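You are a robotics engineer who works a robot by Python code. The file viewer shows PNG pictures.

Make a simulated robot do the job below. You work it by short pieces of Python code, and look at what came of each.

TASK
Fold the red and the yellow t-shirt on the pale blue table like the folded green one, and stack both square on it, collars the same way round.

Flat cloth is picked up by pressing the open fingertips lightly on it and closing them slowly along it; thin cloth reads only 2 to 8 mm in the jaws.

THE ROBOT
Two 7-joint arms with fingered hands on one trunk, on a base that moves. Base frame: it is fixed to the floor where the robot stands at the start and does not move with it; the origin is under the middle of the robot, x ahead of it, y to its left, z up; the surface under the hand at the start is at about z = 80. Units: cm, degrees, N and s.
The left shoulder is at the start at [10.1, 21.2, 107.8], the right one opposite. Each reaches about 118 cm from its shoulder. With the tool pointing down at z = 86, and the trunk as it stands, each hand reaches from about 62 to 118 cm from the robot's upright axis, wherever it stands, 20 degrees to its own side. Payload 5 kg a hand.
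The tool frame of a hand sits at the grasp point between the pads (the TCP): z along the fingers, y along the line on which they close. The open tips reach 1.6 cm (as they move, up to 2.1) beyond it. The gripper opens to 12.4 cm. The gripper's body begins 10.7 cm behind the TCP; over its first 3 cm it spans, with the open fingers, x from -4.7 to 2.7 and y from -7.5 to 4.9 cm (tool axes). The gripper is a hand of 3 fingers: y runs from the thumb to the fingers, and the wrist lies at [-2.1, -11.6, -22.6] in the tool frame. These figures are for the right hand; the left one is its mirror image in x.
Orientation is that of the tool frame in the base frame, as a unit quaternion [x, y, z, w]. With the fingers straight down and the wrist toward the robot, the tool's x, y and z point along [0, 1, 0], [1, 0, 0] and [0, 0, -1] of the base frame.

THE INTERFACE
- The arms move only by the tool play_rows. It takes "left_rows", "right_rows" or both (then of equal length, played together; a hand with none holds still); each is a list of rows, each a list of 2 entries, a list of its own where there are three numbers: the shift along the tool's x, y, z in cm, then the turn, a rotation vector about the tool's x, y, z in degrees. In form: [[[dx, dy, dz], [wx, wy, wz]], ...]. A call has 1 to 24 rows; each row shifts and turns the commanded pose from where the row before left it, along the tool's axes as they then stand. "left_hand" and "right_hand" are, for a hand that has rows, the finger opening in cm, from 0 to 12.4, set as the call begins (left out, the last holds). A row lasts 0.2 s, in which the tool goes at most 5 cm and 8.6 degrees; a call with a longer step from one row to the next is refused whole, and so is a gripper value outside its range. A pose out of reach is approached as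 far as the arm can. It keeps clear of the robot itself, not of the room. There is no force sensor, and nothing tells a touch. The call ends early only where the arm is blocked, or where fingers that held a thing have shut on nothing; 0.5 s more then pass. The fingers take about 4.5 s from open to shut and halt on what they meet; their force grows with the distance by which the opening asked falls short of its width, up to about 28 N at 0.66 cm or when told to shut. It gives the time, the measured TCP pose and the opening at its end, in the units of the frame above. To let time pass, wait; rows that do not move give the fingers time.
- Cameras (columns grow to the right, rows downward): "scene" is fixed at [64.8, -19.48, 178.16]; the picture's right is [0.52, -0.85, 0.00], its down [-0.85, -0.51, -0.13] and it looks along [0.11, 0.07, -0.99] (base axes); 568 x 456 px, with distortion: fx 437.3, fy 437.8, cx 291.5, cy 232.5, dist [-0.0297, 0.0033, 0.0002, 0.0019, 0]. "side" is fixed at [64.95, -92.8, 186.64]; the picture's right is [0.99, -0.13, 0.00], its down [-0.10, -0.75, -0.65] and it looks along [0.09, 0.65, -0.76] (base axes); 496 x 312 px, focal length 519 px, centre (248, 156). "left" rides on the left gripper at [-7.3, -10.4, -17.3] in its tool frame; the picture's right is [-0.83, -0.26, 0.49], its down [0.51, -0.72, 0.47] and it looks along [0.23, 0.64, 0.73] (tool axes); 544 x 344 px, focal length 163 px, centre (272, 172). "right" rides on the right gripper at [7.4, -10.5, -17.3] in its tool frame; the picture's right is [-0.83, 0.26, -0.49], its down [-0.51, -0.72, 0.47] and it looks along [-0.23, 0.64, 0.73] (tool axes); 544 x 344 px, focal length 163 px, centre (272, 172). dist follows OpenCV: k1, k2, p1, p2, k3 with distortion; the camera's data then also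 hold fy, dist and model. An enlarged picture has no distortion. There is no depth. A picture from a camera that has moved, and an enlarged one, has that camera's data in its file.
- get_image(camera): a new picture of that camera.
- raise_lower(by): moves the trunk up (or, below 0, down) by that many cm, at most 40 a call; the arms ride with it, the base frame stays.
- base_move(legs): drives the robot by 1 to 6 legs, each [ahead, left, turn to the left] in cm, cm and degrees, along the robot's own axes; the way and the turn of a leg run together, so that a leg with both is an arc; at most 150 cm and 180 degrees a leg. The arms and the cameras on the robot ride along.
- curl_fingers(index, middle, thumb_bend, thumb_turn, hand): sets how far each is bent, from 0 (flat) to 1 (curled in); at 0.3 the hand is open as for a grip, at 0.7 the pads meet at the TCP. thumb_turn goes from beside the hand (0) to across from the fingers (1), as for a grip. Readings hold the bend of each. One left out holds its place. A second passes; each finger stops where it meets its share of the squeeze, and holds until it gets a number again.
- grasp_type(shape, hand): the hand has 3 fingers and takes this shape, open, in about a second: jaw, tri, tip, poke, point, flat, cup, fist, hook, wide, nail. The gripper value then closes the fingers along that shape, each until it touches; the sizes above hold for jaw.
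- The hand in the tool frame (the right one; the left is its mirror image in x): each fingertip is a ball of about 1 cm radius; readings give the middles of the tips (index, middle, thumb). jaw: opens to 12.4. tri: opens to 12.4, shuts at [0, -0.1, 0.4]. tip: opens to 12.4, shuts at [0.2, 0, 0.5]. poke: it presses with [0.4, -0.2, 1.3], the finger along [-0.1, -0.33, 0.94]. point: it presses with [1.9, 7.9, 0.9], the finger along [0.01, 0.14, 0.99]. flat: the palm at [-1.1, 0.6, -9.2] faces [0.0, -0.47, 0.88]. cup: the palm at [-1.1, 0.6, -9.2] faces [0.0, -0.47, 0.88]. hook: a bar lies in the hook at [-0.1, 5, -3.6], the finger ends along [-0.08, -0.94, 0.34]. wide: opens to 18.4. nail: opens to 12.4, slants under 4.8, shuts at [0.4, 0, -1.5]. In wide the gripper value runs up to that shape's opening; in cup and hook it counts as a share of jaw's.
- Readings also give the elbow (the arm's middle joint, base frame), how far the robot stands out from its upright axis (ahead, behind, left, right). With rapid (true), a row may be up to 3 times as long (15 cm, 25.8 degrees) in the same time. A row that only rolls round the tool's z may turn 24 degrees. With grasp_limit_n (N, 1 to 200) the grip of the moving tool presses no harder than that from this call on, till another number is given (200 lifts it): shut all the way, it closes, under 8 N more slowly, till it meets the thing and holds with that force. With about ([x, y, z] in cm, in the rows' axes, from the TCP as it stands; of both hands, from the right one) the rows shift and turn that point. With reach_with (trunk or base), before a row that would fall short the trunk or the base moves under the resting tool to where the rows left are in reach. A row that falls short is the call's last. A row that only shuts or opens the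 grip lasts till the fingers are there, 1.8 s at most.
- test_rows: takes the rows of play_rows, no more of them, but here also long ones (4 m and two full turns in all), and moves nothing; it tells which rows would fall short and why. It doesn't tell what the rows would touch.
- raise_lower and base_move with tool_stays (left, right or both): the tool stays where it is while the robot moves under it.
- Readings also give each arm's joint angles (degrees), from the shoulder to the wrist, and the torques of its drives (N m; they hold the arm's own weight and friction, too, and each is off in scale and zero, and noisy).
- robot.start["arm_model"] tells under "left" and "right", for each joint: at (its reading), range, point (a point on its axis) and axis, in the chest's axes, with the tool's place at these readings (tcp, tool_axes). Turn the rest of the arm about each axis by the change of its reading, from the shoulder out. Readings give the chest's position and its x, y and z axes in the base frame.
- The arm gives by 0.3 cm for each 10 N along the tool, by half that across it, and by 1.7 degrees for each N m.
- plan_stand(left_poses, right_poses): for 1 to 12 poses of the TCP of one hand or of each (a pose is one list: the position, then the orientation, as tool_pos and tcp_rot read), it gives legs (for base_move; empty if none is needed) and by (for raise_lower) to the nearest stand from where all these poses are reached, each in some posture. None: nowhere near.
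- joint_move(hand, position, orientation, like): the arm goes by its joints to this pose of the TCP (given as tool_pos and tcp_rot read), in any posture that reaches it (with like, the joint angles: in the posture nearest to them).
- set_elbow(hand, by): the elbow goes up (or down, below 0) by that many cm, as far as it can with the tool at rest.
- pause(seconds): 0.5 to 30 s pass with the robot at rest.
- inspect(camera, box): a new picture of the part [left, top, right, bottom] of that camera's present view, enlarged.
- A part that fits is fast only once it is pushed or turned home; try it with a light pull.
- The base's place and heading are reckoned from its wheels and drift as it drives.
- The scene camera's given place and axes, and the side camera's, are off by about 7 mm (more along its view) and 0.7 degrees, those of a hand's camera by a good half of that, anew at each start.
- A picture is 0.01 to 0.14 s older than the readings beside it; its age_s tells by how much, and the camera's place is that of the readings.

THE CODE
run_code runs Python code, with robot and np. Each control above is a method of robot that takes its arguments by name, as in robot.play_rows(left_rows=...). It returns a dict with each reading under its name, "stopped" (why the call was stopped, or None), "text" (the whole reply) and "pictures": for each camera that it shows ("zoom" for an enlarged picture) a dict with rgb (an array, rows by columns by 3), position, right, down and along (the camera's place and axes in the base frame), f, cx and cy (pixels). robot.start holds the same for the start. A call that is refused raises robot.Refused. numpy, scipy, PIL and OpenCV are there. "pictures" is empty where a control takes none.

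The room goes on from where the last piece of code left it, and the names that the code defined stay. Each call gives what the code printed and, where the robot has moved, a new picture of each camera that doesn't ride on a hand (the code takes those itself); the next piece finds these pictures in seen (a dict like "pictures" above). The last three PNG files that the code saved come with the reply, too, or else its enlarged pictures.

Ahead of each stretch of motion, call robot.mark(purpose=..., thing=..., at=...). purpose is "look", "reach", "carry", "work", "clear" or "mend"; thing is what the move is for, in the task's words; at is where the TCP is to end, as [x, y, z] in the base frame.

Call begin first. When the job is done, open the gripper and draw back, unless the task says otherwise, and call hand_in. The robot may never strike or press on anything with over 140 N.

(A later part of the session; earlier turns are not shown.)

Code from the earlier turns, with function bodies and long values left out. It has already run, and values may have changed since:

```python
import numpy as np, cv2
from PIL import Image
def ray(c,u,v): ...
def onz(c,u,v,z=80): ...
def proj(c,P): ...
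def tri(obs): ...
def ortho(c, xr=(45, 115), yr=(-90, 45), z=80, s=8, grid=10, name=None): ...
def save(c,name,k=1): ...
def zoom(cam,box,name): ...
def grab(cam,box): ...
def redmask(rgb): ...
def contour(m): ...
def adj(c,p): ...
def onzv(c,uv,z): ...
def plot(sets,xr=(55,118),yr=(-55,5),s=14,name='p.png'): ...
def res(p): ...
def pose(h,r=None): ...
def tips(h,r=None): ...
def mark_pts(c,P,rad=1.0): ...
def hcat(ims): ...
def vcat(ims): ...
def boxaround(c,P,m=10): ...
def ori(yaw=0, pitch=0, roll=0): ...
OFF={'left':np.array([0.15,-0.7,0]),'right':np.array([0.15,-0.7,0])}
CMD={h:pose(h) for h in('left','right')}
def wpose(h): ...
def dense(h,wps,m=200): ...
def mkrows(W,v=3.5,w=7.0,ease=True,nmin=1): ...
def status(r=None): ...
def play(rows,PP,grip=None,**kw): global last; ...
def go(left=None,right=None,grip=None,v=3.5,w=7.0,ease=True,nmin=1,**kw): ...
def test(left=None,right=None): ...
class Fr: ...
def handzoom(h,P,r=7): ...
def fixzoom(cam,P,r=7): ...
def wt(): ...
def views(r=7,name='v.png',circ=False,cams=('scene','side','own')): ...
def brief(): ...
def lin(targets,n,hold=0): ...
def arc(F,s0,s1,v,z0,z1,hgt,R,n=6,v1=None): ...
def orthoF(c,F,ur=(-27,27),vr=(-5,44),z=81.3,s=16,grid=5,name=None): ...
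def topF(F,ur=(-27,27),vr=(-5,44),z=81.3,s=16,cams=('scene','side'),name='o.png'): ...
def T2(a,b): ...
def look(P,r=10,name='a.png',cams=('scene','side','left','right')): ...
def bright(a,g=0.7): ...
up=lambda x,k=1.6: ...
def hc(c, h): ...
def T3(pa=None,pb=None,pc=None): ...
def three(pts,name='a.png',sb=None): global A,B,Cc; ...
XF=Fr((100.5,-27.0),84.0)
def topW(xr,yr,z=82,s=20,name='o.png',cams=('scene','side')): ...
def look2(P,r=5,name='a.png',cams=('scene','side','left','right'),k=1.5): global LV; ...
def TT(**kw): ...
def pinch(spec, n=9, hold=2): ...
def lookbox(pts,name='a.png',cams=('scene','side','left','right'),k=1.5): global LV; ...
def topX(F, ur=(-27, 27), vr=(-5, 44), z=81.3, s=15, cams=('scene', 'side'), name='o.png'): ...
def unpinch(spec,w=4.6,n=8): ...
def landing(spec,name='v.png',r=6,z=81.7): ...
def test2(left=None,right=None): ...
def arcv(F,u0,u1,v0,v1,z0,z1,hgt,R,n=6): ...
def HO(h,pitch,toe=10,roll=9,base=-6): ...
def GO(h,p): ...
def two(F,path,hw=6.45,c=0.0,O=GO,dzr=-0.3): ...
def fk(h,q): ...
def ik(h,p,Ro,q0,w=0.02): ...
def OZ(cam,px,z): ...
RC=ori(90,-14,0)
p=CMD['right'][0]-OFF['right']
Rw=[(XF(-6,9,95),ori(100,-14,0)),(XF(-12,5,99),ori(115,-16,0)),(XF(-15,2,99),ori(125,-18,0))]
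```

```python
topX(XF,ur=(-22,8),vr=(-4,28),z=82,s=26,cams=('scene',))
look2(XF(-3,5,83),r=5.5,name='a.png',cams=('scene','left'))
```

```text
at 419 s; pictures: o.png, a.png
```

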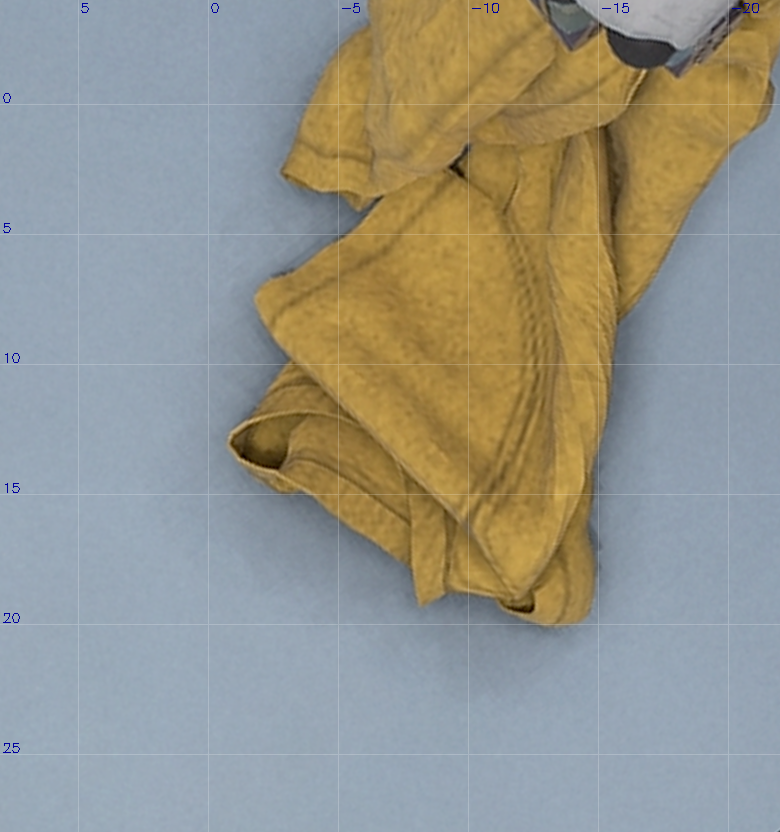

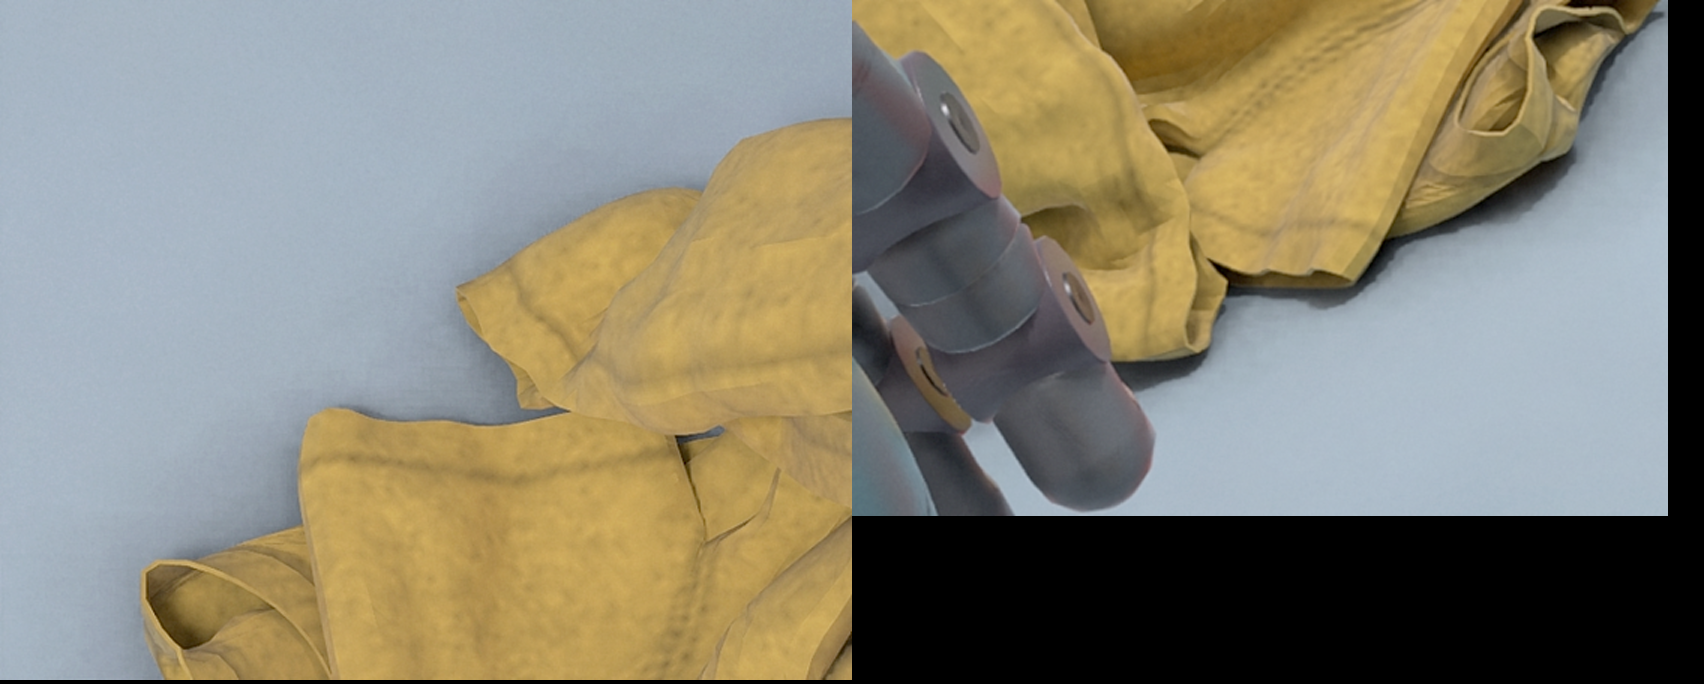

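```python
Rw=[(XF(-13,6,106),ori(125,-16,0)),(XF(-10,11,114),ori(125,-14,0))]
Lw=[(XF(21,8,93),ori(-90,32,0)),(XF(19,12,96),ori(-85,36,0))]
r=test2(Lw,Rw)
robot.mark(purpose="reach",thing="yellow t-shirt, left hem corner",at=list(map(float,XF(0,10,94))))
go(left=Lw,right=Rw,grip={'left':4.5},v=2.5);status()
lookbox([XF(u,v,z) for u in(-16,6) for v in(2,20) for z in(84,108)],name='a.png')
```

```text
every row is in reach
left fingertips at the last pose, as now bent (base frame): [[90.6, -9.9, 97.0], [93.1, -9.6, 97.0], [91.1, -5.9, 94.4]]
right fingertips at the last pose, as now bent (base frame): [[87.4, -36.5, 113.2], [89.6, -35.4, 113.4], [88.9, -37.2, 113.8]]
left world [90.54 -6.91 96.08] err [-0.01 -0.06  0.08] 0.3deg grip 4.52 q [91.3, 53.8, -63.1, 70.6, 145.9, -71.7, -85.5] elb [47.69, 22.21, 109.51]
    tips [[89.98, -9.87, 97.55], [92.36, -9.63, 97.47], [90.37, -4.45, 93.91]] tau [41.12, 12.29, 15.07, 3.19, 2.13, -0.12, 0.33]
right world [ 88.35 -35.76 113.95] err [-0.16  0.04 -0.05] 0.2deg grip 0.0 q [126.7, 21.8, -82.7, 73.1, 116.3, -94.7, -70.1] elb [63.89, -71.5, 129.11]
    tips [[87.17, -35.93, 113.13], [89.45, -34.76, 113.42], [88.75, -36.52, 113.72]] tau [51.03, 1.49, 16.36, -1.19, 0.67, -0.26, 0.13]
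at 423 s; pictures: scene, side, a.png
```

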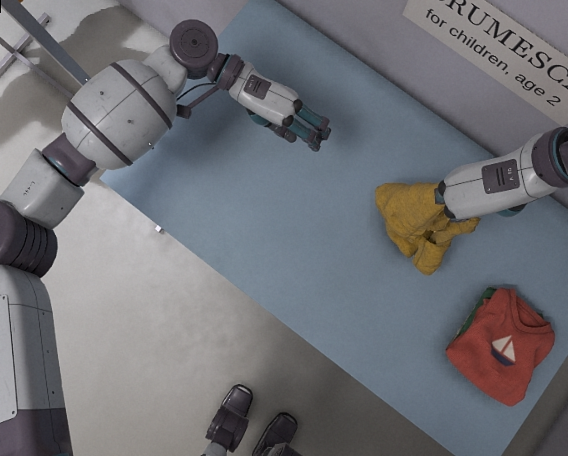

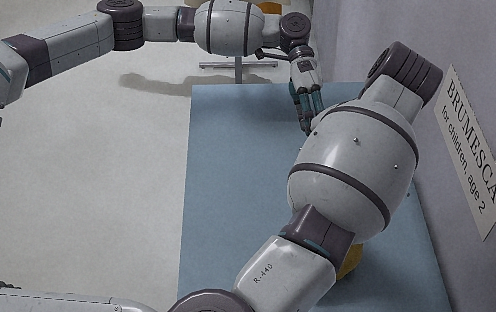

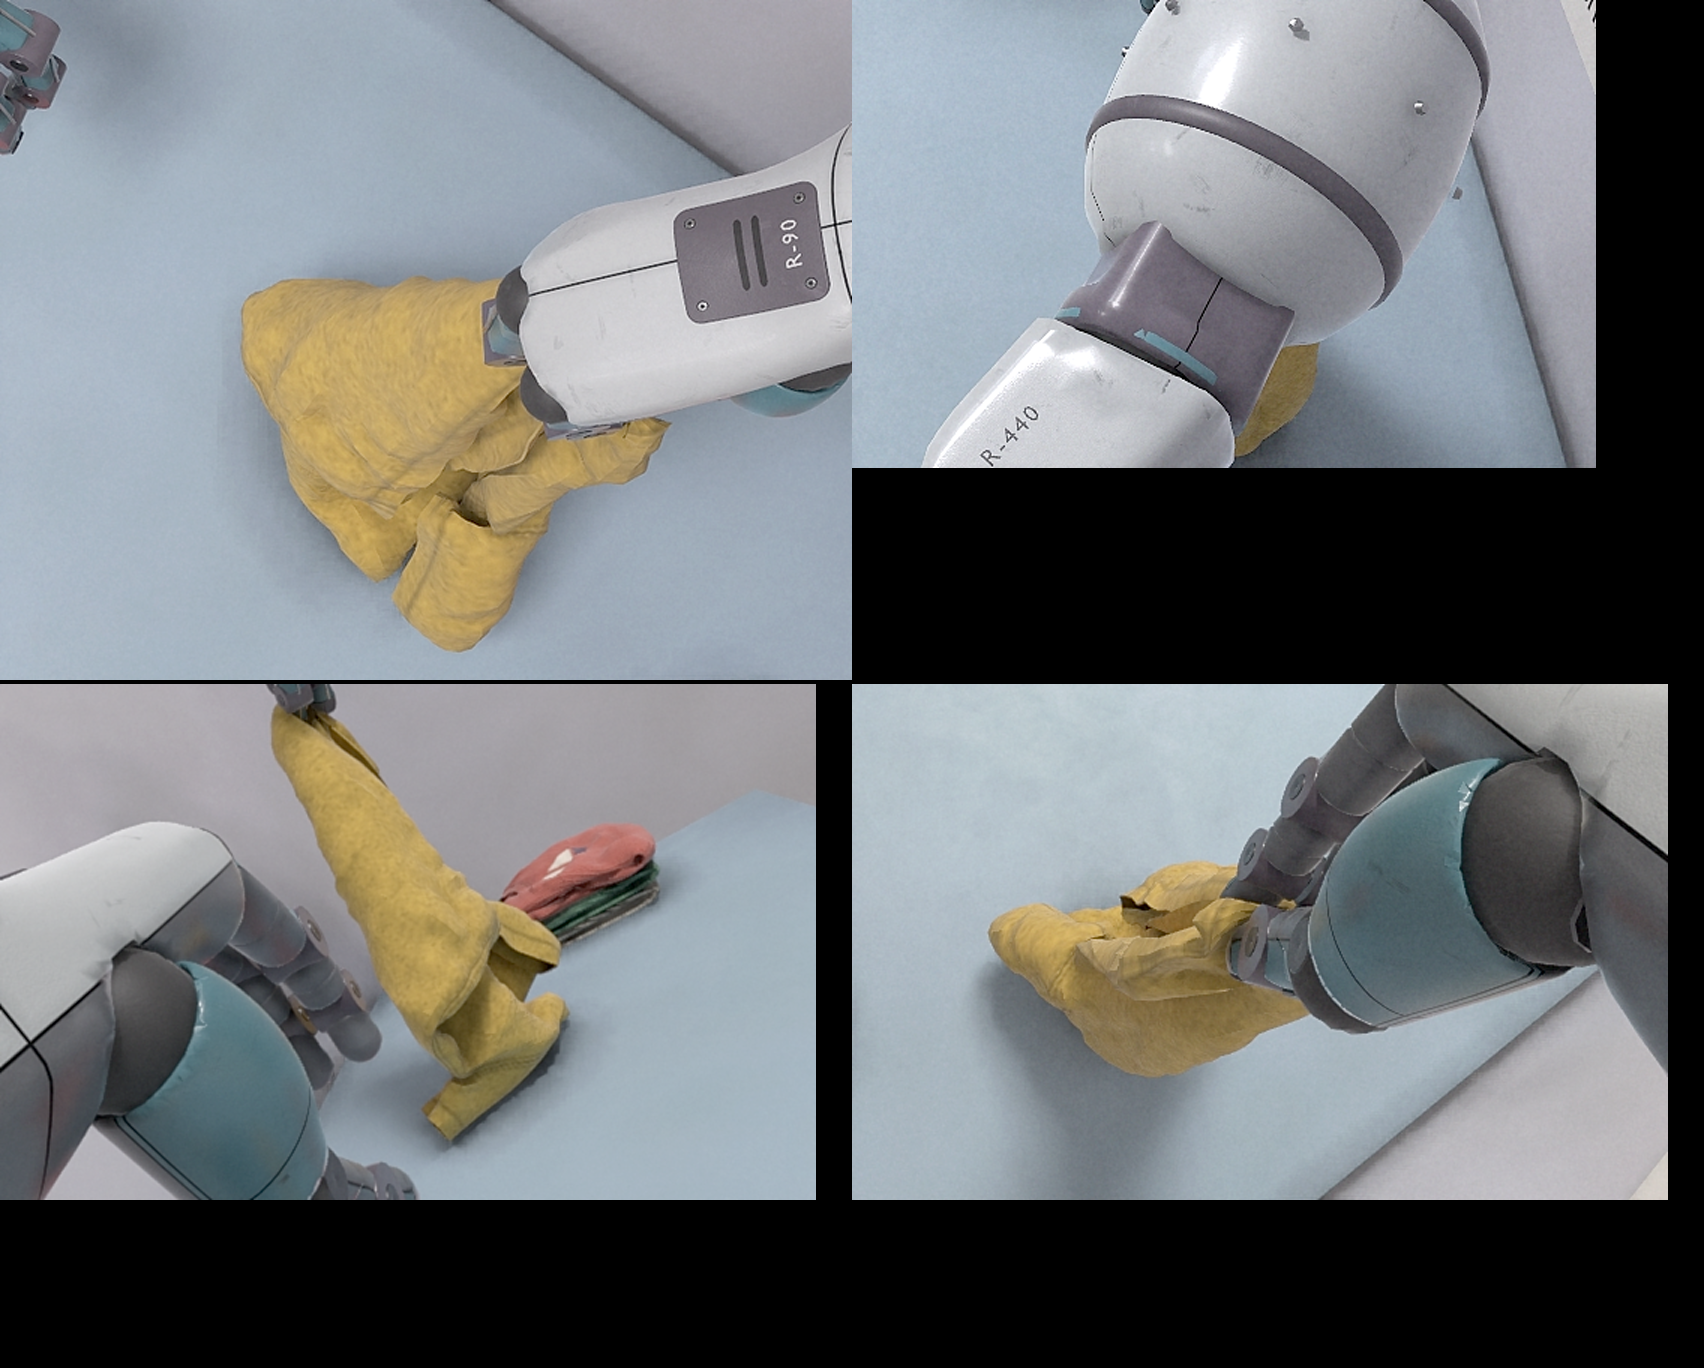

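```python
look2(XF(-5,12,94),r=7,name='a.png',cams=('scene','left','right'))
```

```text
at 423 s; pictures: a.png
```

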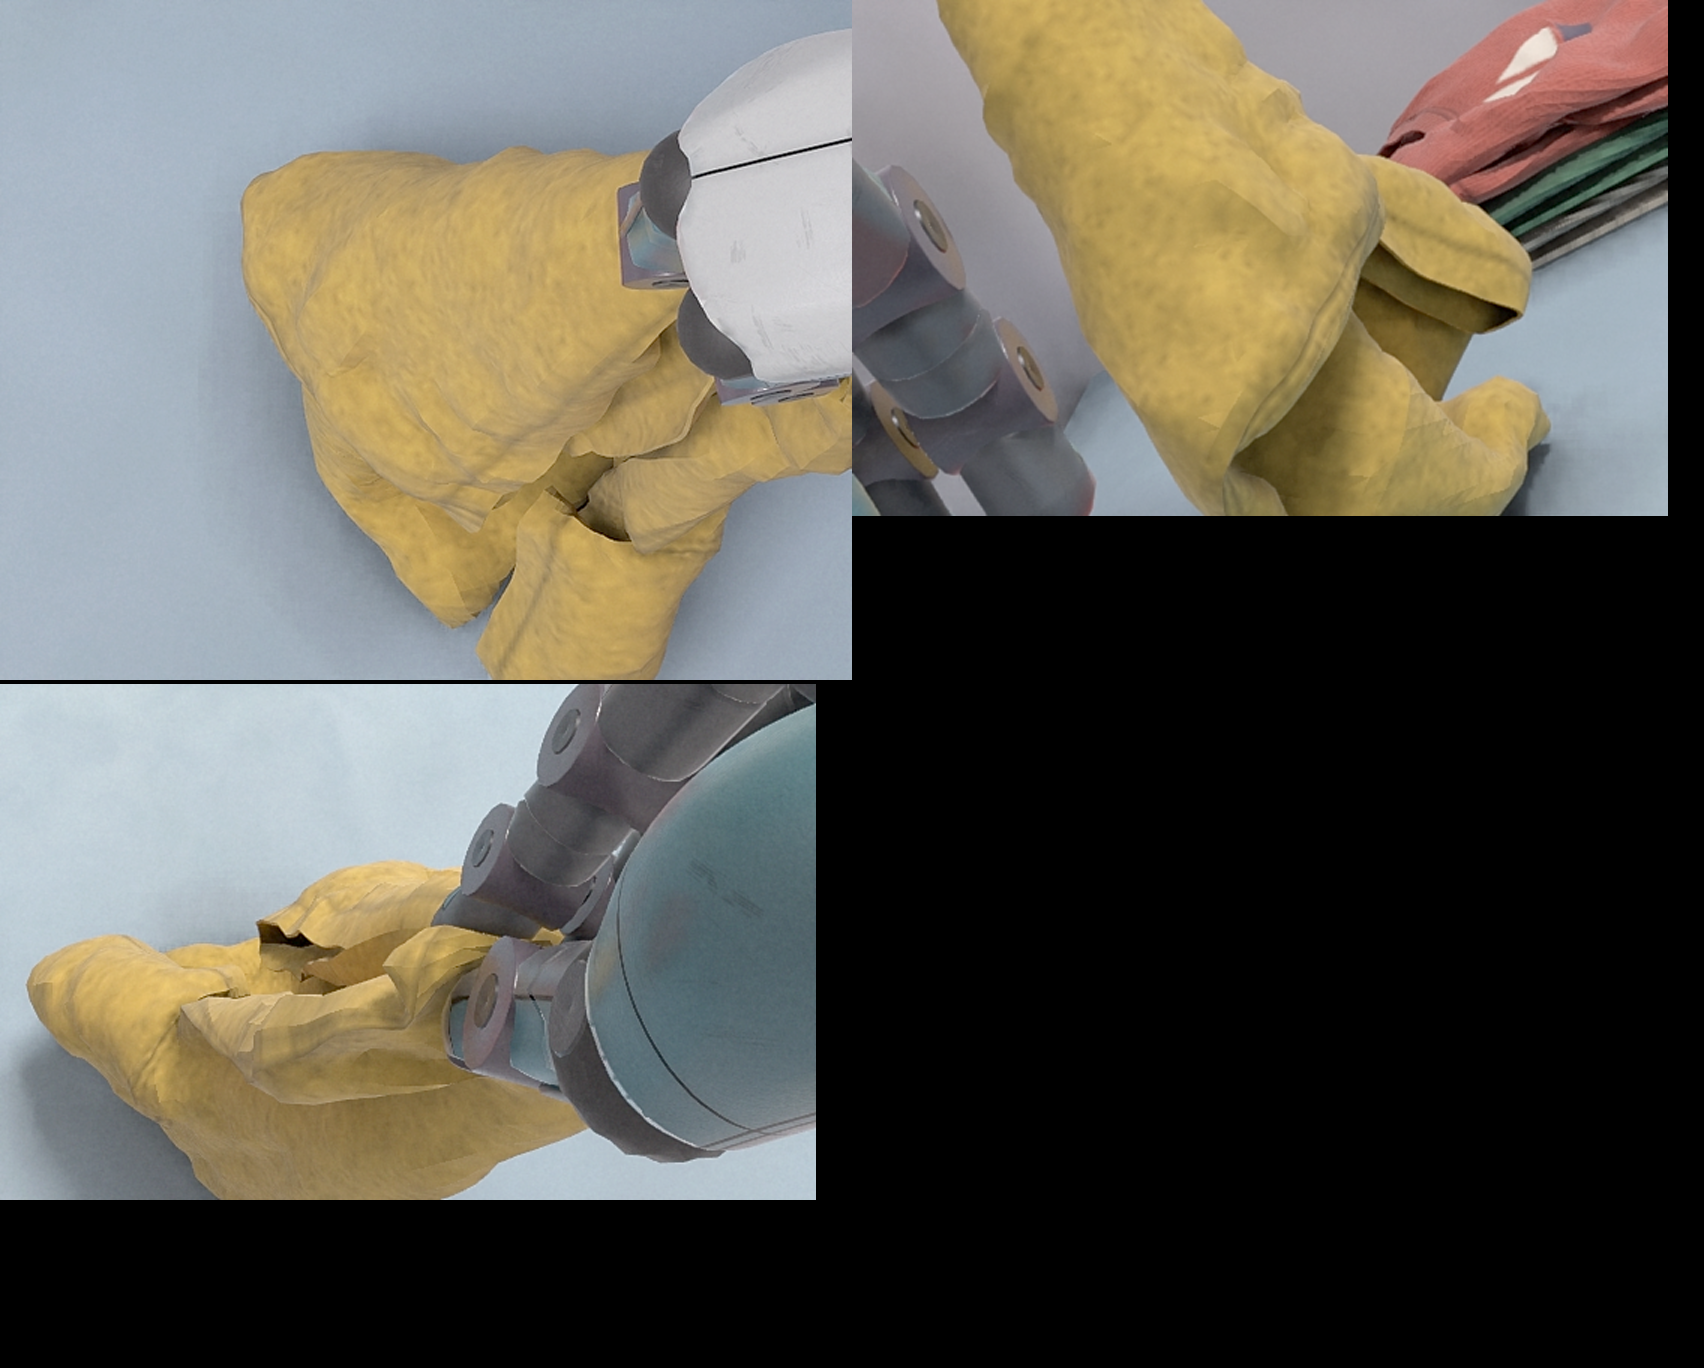

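```python
Rw=[(XF(-10,11,120),ori(112,-12,0)),(XF(-8,11,122),ori(50,0,0)),(XF(-7,11,120),ori(-8,10,0))]
Lw=[(XF(20,14,98),ori(-75,34,-8)),(XF(20,17,101),ori(-50,22,-35)),(XF(19,19,102),ori(-35,8,-60))]
r=test2(Lw,Rw)
print([np.round(x[1].as_matrix().T,2).tolist() for x in Lw[-1:]])
if 'every row' in r['text']:
    go(left=Lw,right=Rw,v=2.5,w=7);status()
    lookbox([XF(u,v,z) for u in(-14,8) for v in(2,22) for z in(84,112)],name='a.png')
```

```text
every row is in reach
left fingertips at the last pose, as now bent (base frame): [[86.4, -9.5, 103.1], [87.3, -8.6, 100.9], [81.5, -5.3, 101.5]]
right fingertips at the last pose, as now bent (base frame): [[89.7, -32.5, 119.5], [89.0, -34.9, 119.5], [88.1, -33.2, 119.4]]
[[[0.39, 0.34, -0.86], [0.81, -0.57, 0.14], [-0.44, -0.75, -0.5]]]
left world [ 83.47  -6.28 102.13] err [-0.12 -0.16  0.13] 0.4deg grip 4.52 q [92.4, 63.0, -67.0, 81.5, 149.5, -65.2, -19.4] elb [42.29, 26.6, 112.52]
    tips [[85.55, -8.75, 103.01], [86.38, -7.92, 100.93], [80.69, -4.65, 101.49]] tau [36.8, 13.3, 15.69, 2.7, 1.89, 0.04, 0.06]
right world [ 88.69 -32.81 119.96] err [-0.14  0.   -0.04] 0.1deg grip 0.0 q [146.4, 26.3, -101.4, 104.7, 67.2, -81.3, 88.1] elb [58.31, -75.01, 142.18]
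    tips [[89.72, -31.97, 119.53], [88.75, -34.38, 119.67], [88.11, -32.58, 119.51]] tau [43.32, 1.08, 16.99, -7.09, -1.94, -0.09, 0.16]
at 431 s; pictures: scene, side, a.png
```

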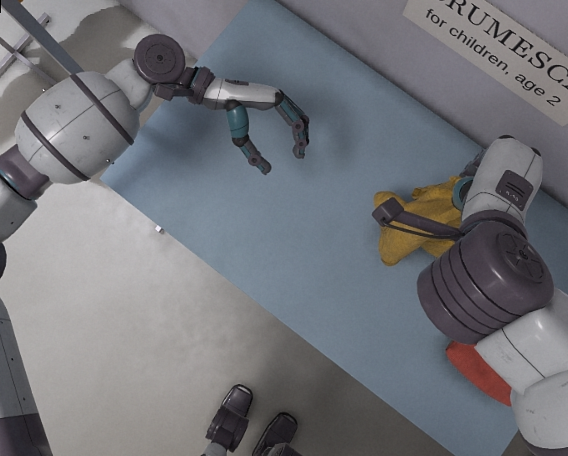

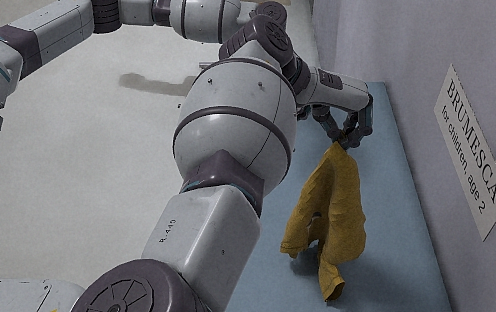

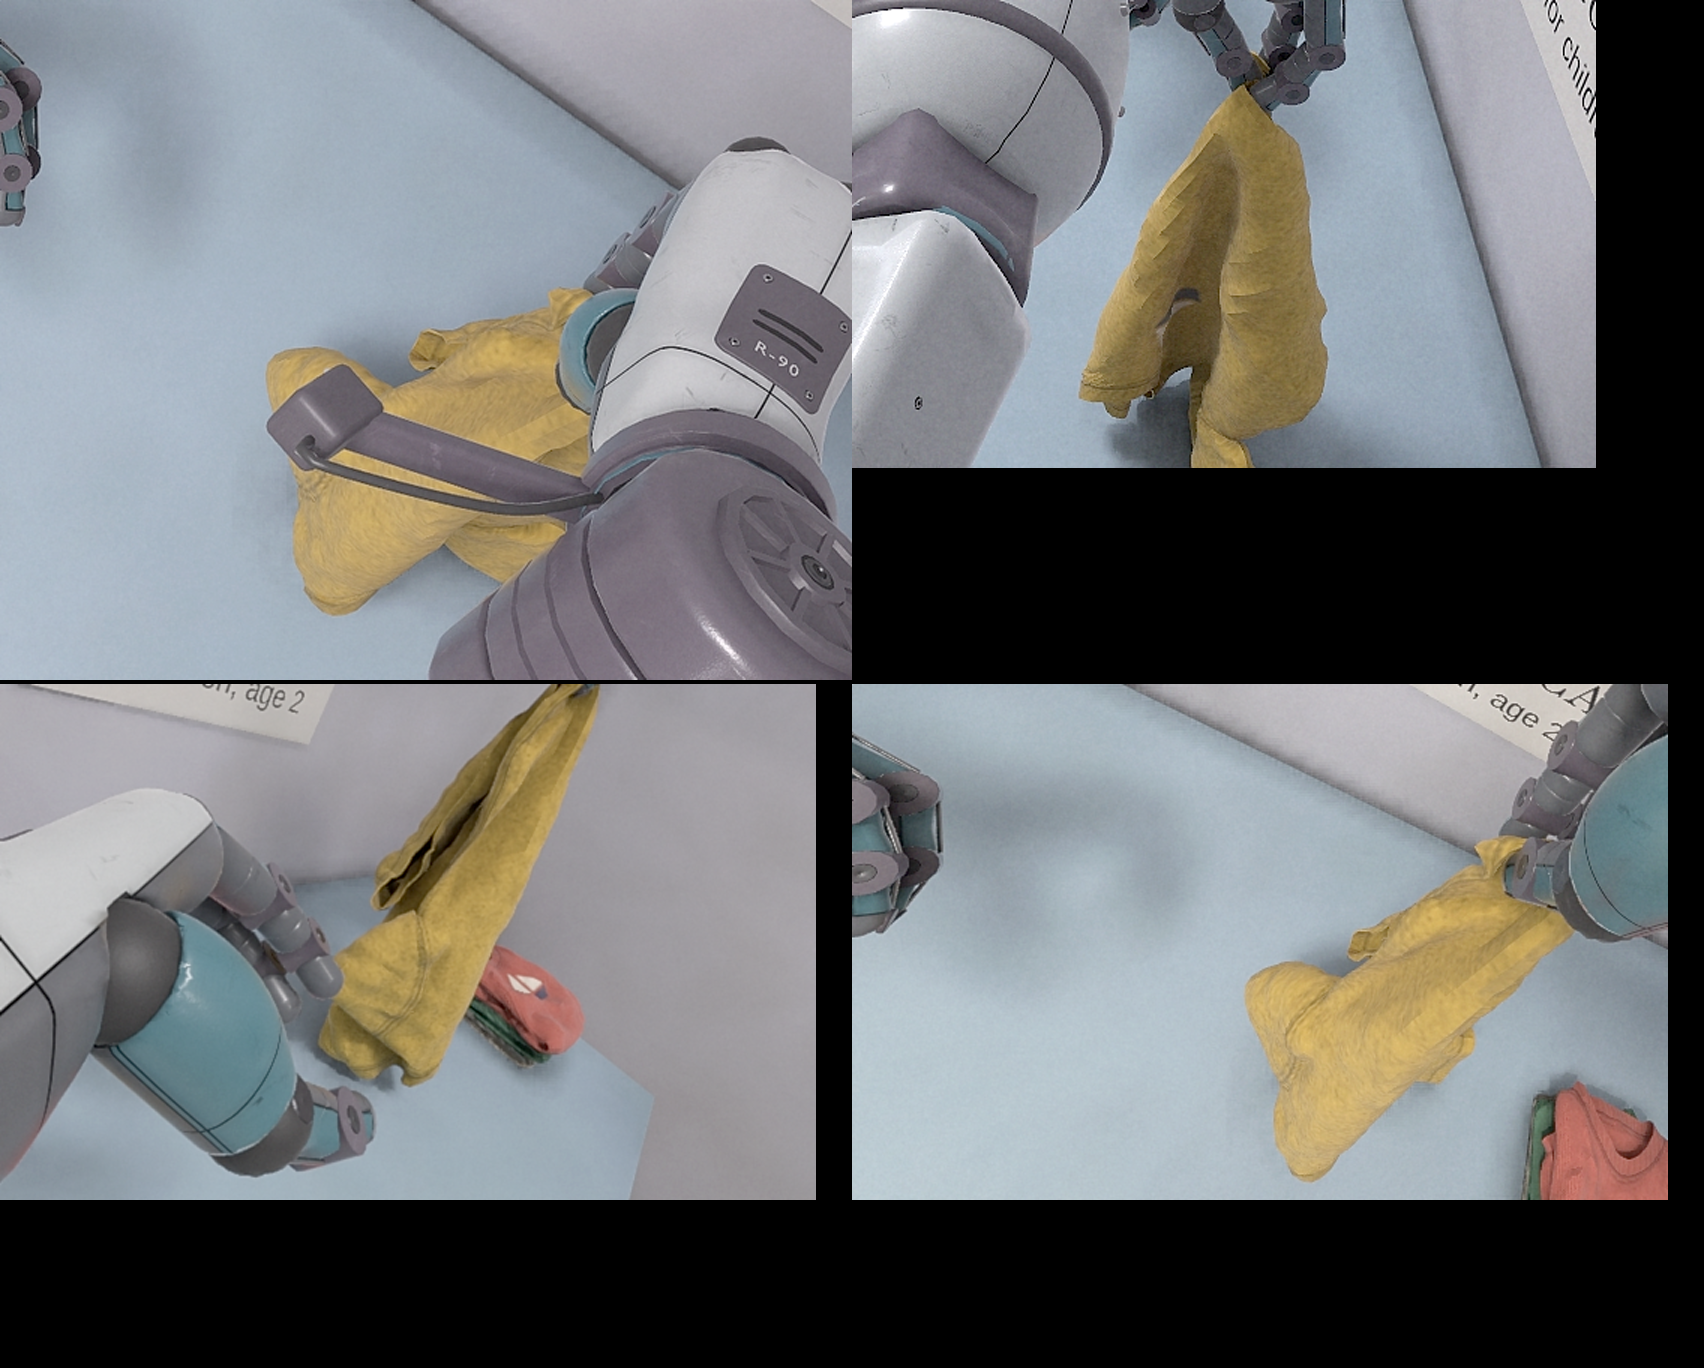

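```python
P,e=TT(scene=(415,362),left=(376,907),right=(1355,958));print(P,XF.inv(P),e)
look2(np.array(P)+[0,-1,2],r=6,name='a.png',cams=('scene','side','left','right'))
```

```text
[91.0, -30.2, 98.1] [-4.17549047  9.11346692] [[1.1, -1.1], [4.3, 5.0], [1.3, -7.1]]
at 431 s; pictures: a.png
```

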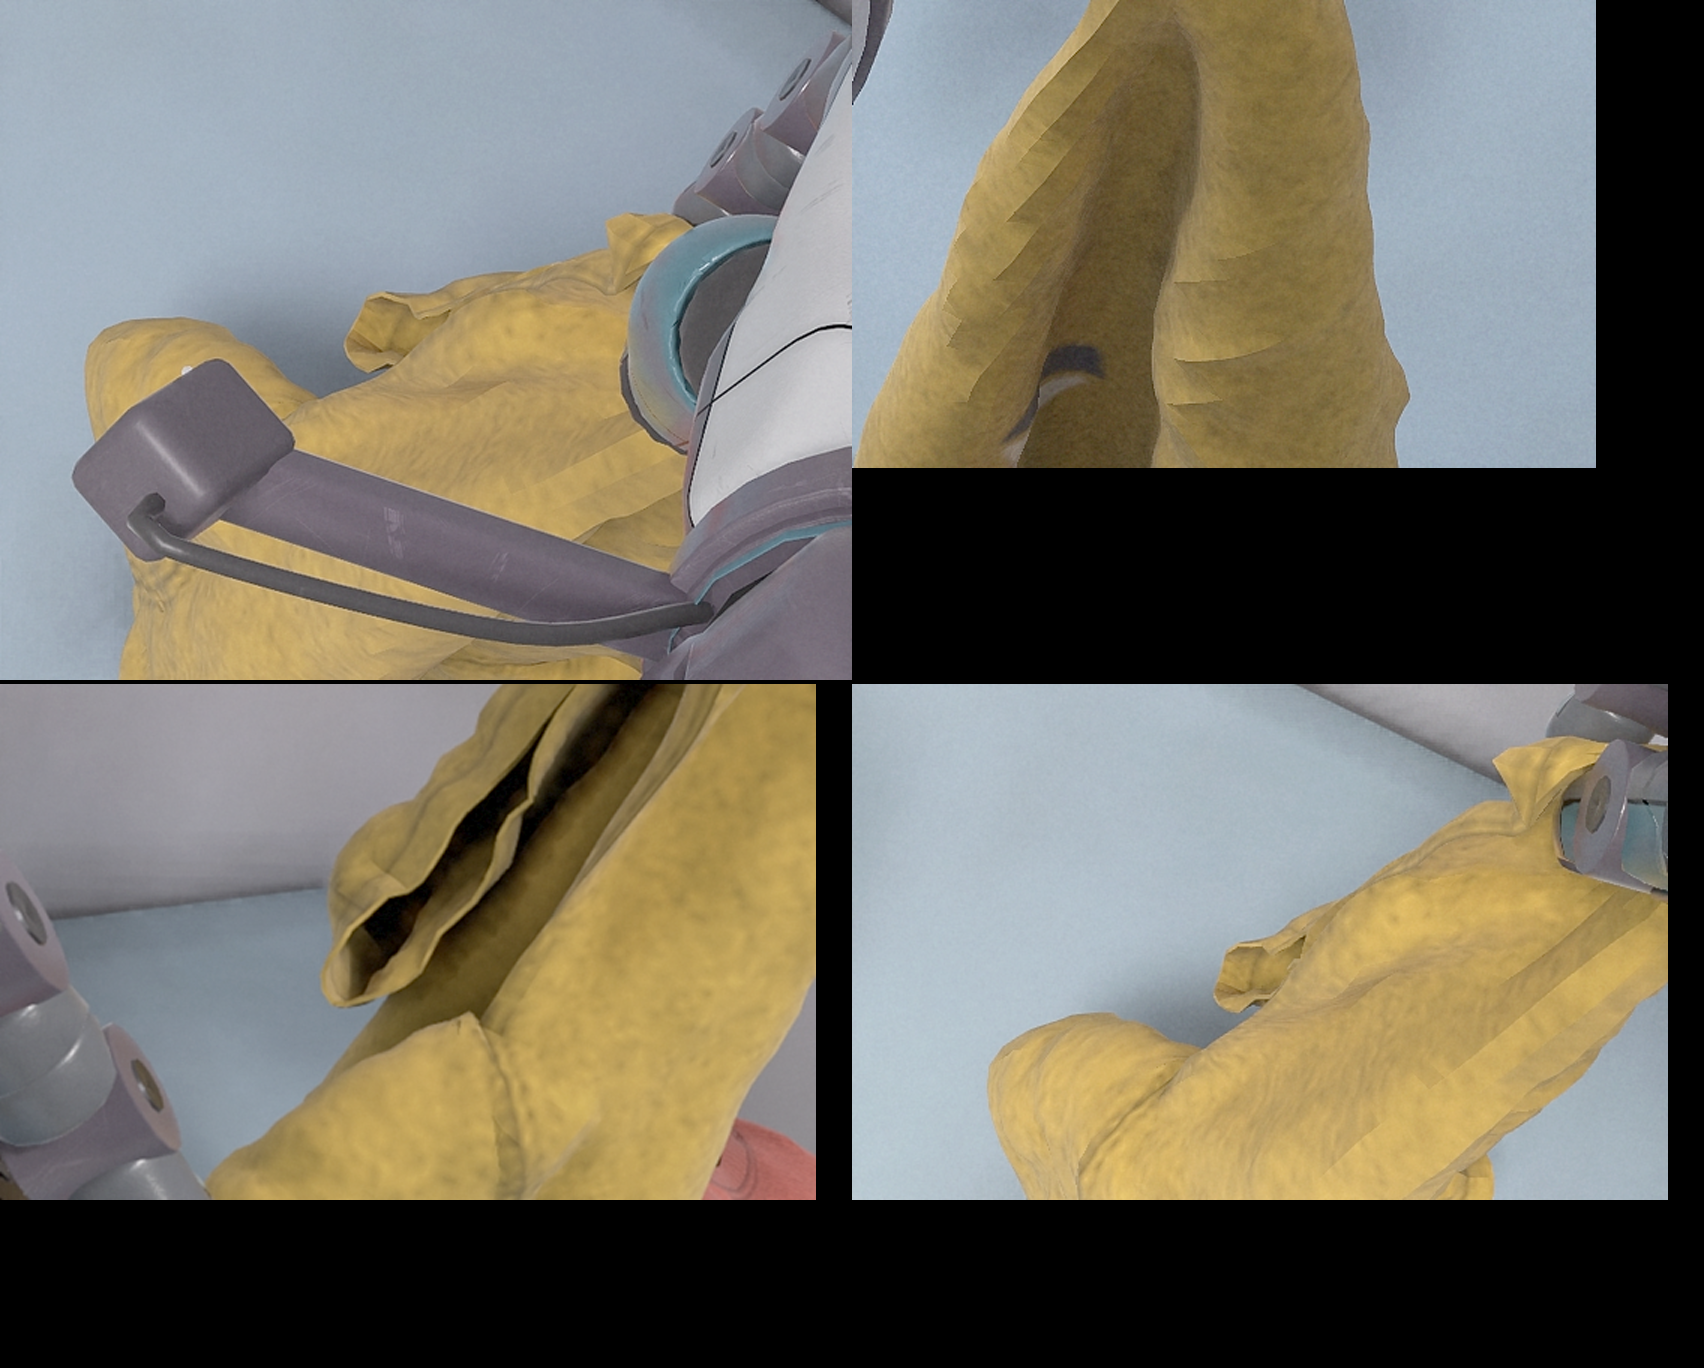

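```python
for nm,kw in dict(tip=dict(scene=(346,348),left=(330,1003),right=(1215,997)),outer=dict(scene=(385,294),left=(405,893),right=(1238,945)),o2=dict(scene=(368,297),left=(352,930),right=(1226,951)),inner=dict(scene=(385,368),left=(418,975),right=(1245,1011)),pit=dict(scene=(305,402),left=(470,1015),right=(1190,1048))).items():
    P,e=TT(**kw);print(nm,P,XF.inv(P).round(1),e)
```

```text
tip [91.0, -29.8, 98.0] [-3.8  9.2] [[-2.1, -2.8], [10.8, 13.0], [5.6, -11.8]]
outer [91.2, -29.5, 101.8] [-3.5  9. ] [[-7.5, 4.1], [1.9, 3.3], [6.5, -8.0]]
o2 [91.6, -29.4, 100.2] [-3.3  8.6] [[-4.6, 0.9], [6.0, 8.1], [5.7, -9.6]]
inner [90.1, -30.7, 99.8] [-4.8 10. ] [[-7.7, 4.7], [2.8, 4.0], [6.8, -9.8]]
pit [88.2, -29.3, 100.3] [-3.6 12. ] [[-4.9, 1.5], [1.5, 2.0], [4.9, -4.9]]
at 431 s; pictures: none, as the robot has not moved
```

```python
RBL=ori(10,0,-65)
Lw=[(np.array([88,-14,102.5]),ori(-10,3,-63)),(np.array([92.4,-23.5,102.0]),RBL)]
r=test2(Lw+[(np.array([93.2,-32,99.5]),RBL)])
go(left=Lw,v=2.5);status()
look2(np.array([91,-29,100]),r=6,name='a.png',cams=('scene','side','left','right'))
```

```text
every row is in reach
left fingertips at the last pose, as now bent (base frame): [[97.3, -33.1, 100.0], [97.1, -32.0, 97.8], [90.8, -33.6, 99.3]]
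left world [ 92.38 -23.56 102.02] err [-0.02 -0.06  0.02] 0.4deg grip 4.52 q [145.5, 47.7, -143.0, 106.9, 127.6, 17.1, 50.4] elb [50.99, 19.29, 134.71]
    tips [[95.68, -23.78, 102.55], [95.44, -22.83, 100.37], [89.21, -24.41, 101.83]] tau [39.65, -7.92, 13.46, -4.06, -0.02, 1.54, 0.06]
right world [ 88.7  -32.79 119.97] err [-0.13  0.02 -0.03] 0.2deg grip 0.0 q [146.5, 26.3, -101.3, 104.7, 67.3, -81.3, 88.0] elb [58.31, -75.01, 142.18]
    tips [[89.73, -31.95, 119.54], [88.76, -34.36, 119.68], [88.12, -32.56, 119.52]] tau [42.79, 1.3, 17.02, -6.76, -2.05, -0.2, 0.11]
at 434 s; pictures: scene, side, a.png
```

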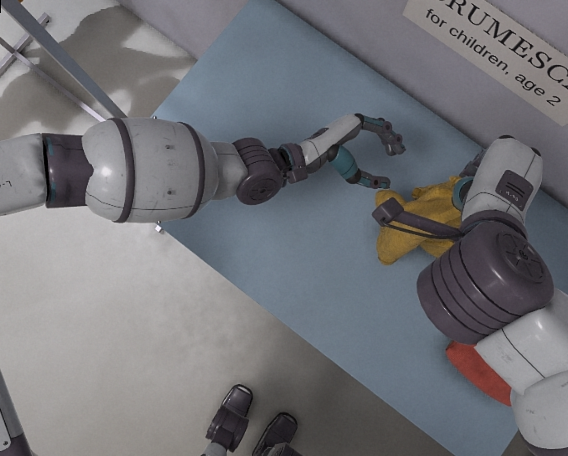

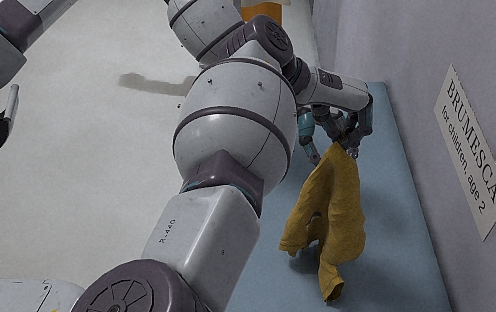

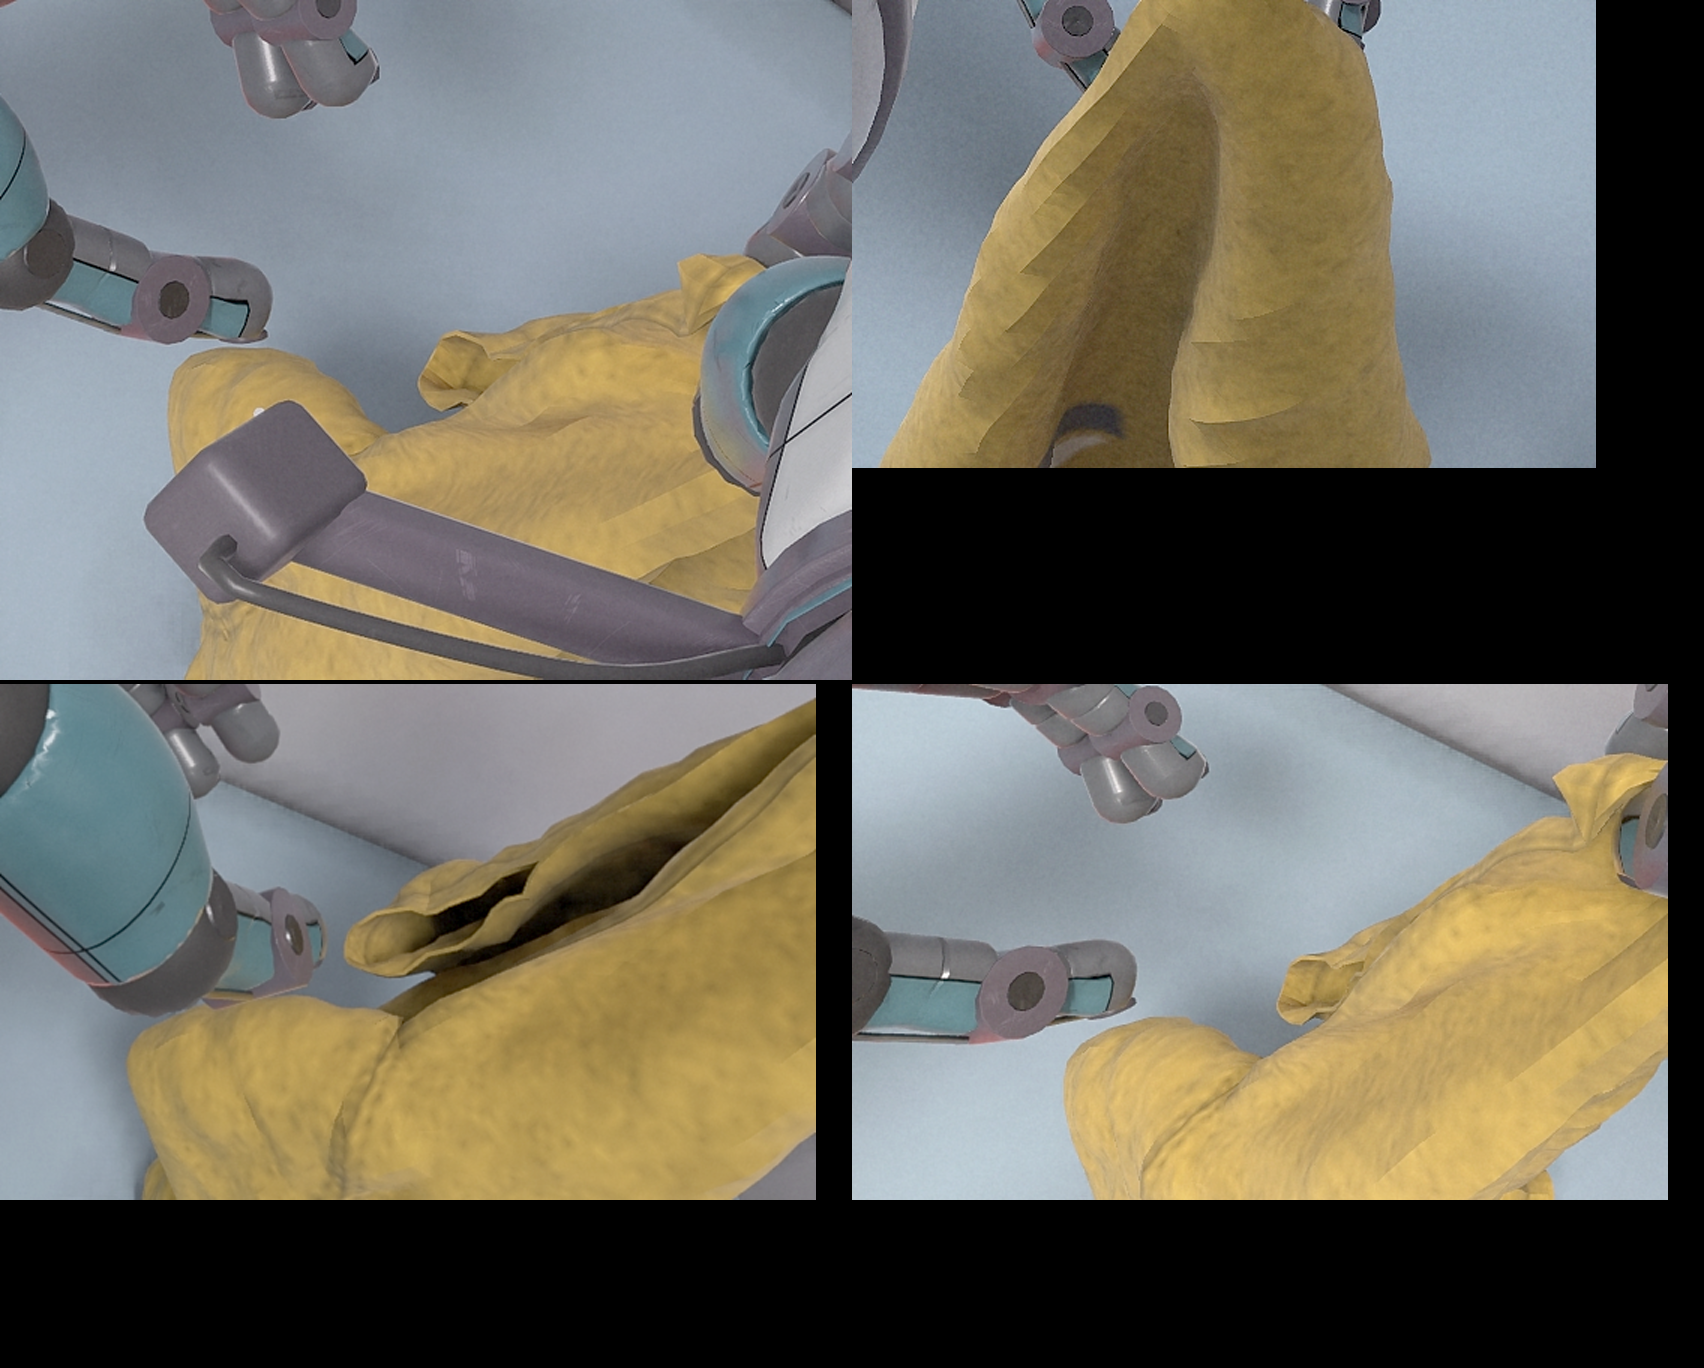

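```python
import inspect as _i
print(OFF)
brief()
```

```text
{'left': array([ 0.8, -0.7,  0. ]), 'right': array([ 0.1, -0.6,  0. ])}
l z 102.00 err [-0.02 -0.06  0.02] rot [-0.3  0.3  0. ] g 4.52 [[-0.82, 3.21, 0.5], [1.57, 3.14, 0.55], [0.05, -3.27, 0.32]] [39.65, -7.92, 13.46, -4.06, -0.02, 1.54, 0.06]
r z 120.00 err [-0.13  0.02 -0.03] rot [-0.  -0.  -0.2] g 0.0 [[0.97, 0.82, 0.58], [-1.55, 0.22, 0.33], [0.15, -0.68, 0.34]] [42.79, 1.3, 17.02, -6.76, -2.05, -0.2, 0.11]
at 434 s; pictures: none, as the robot has not moved
```

```python
lookbox([(x,y,z) for x in (82,100) for y in (-40,-20) for z in (92,108)],name='a.png')
a=robot.get_image(camera='scene')['pictures']['scene']['rgb'];b=robot.get_image(camera='side')['pictures']['side']['rgb']
Image.fromarray(hcat([cv2.resize(bright(a),None,fx=1.6,fy=1.6,interpolation=cv2.INTER_CUBIC),cv2.resize(bright(b),None,fx=1.9,fy=1.9,interpolation=cv2.INTER_CUBIC)])).save('b.png')
status()
```

```text
left world [ 92.38 -23.56 102.02] err [-0.02 -0.06  0.02] 0.4deg grip 4.52 q [145.5, 47.7, -143.0, 106.9, 127.6, 17.1, 50.4] elb [50.99, 19.29, 134.71]
    tips [[95.68, -23.78, 102.55], [95.44, -22.83, 100.37], [89.21, -24.41, 101.83]] tau [39.65, -7.92, 13.46, -4.06, -0.02, 1.54, 0.06]
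right world [ 88.7  -32.79 119.97] err [-0.13  0.02 -0.03] 0.2deg grip 0.0 q [146.5, 26.3, -101.3, 104.7, 67.3, -81.3, 88.0] elb [58.31, -75.01, 142.18]
    tips [[89.73, -31.95, 119.54], [88.76, -34.36, 119.68], [88.12, -32.56, 119.52]] tau [42.79, 1.3, 17.02, -6.76, -2.05, -0.2, 0.11]
at 434 s; pictures: a.png, b.png
```

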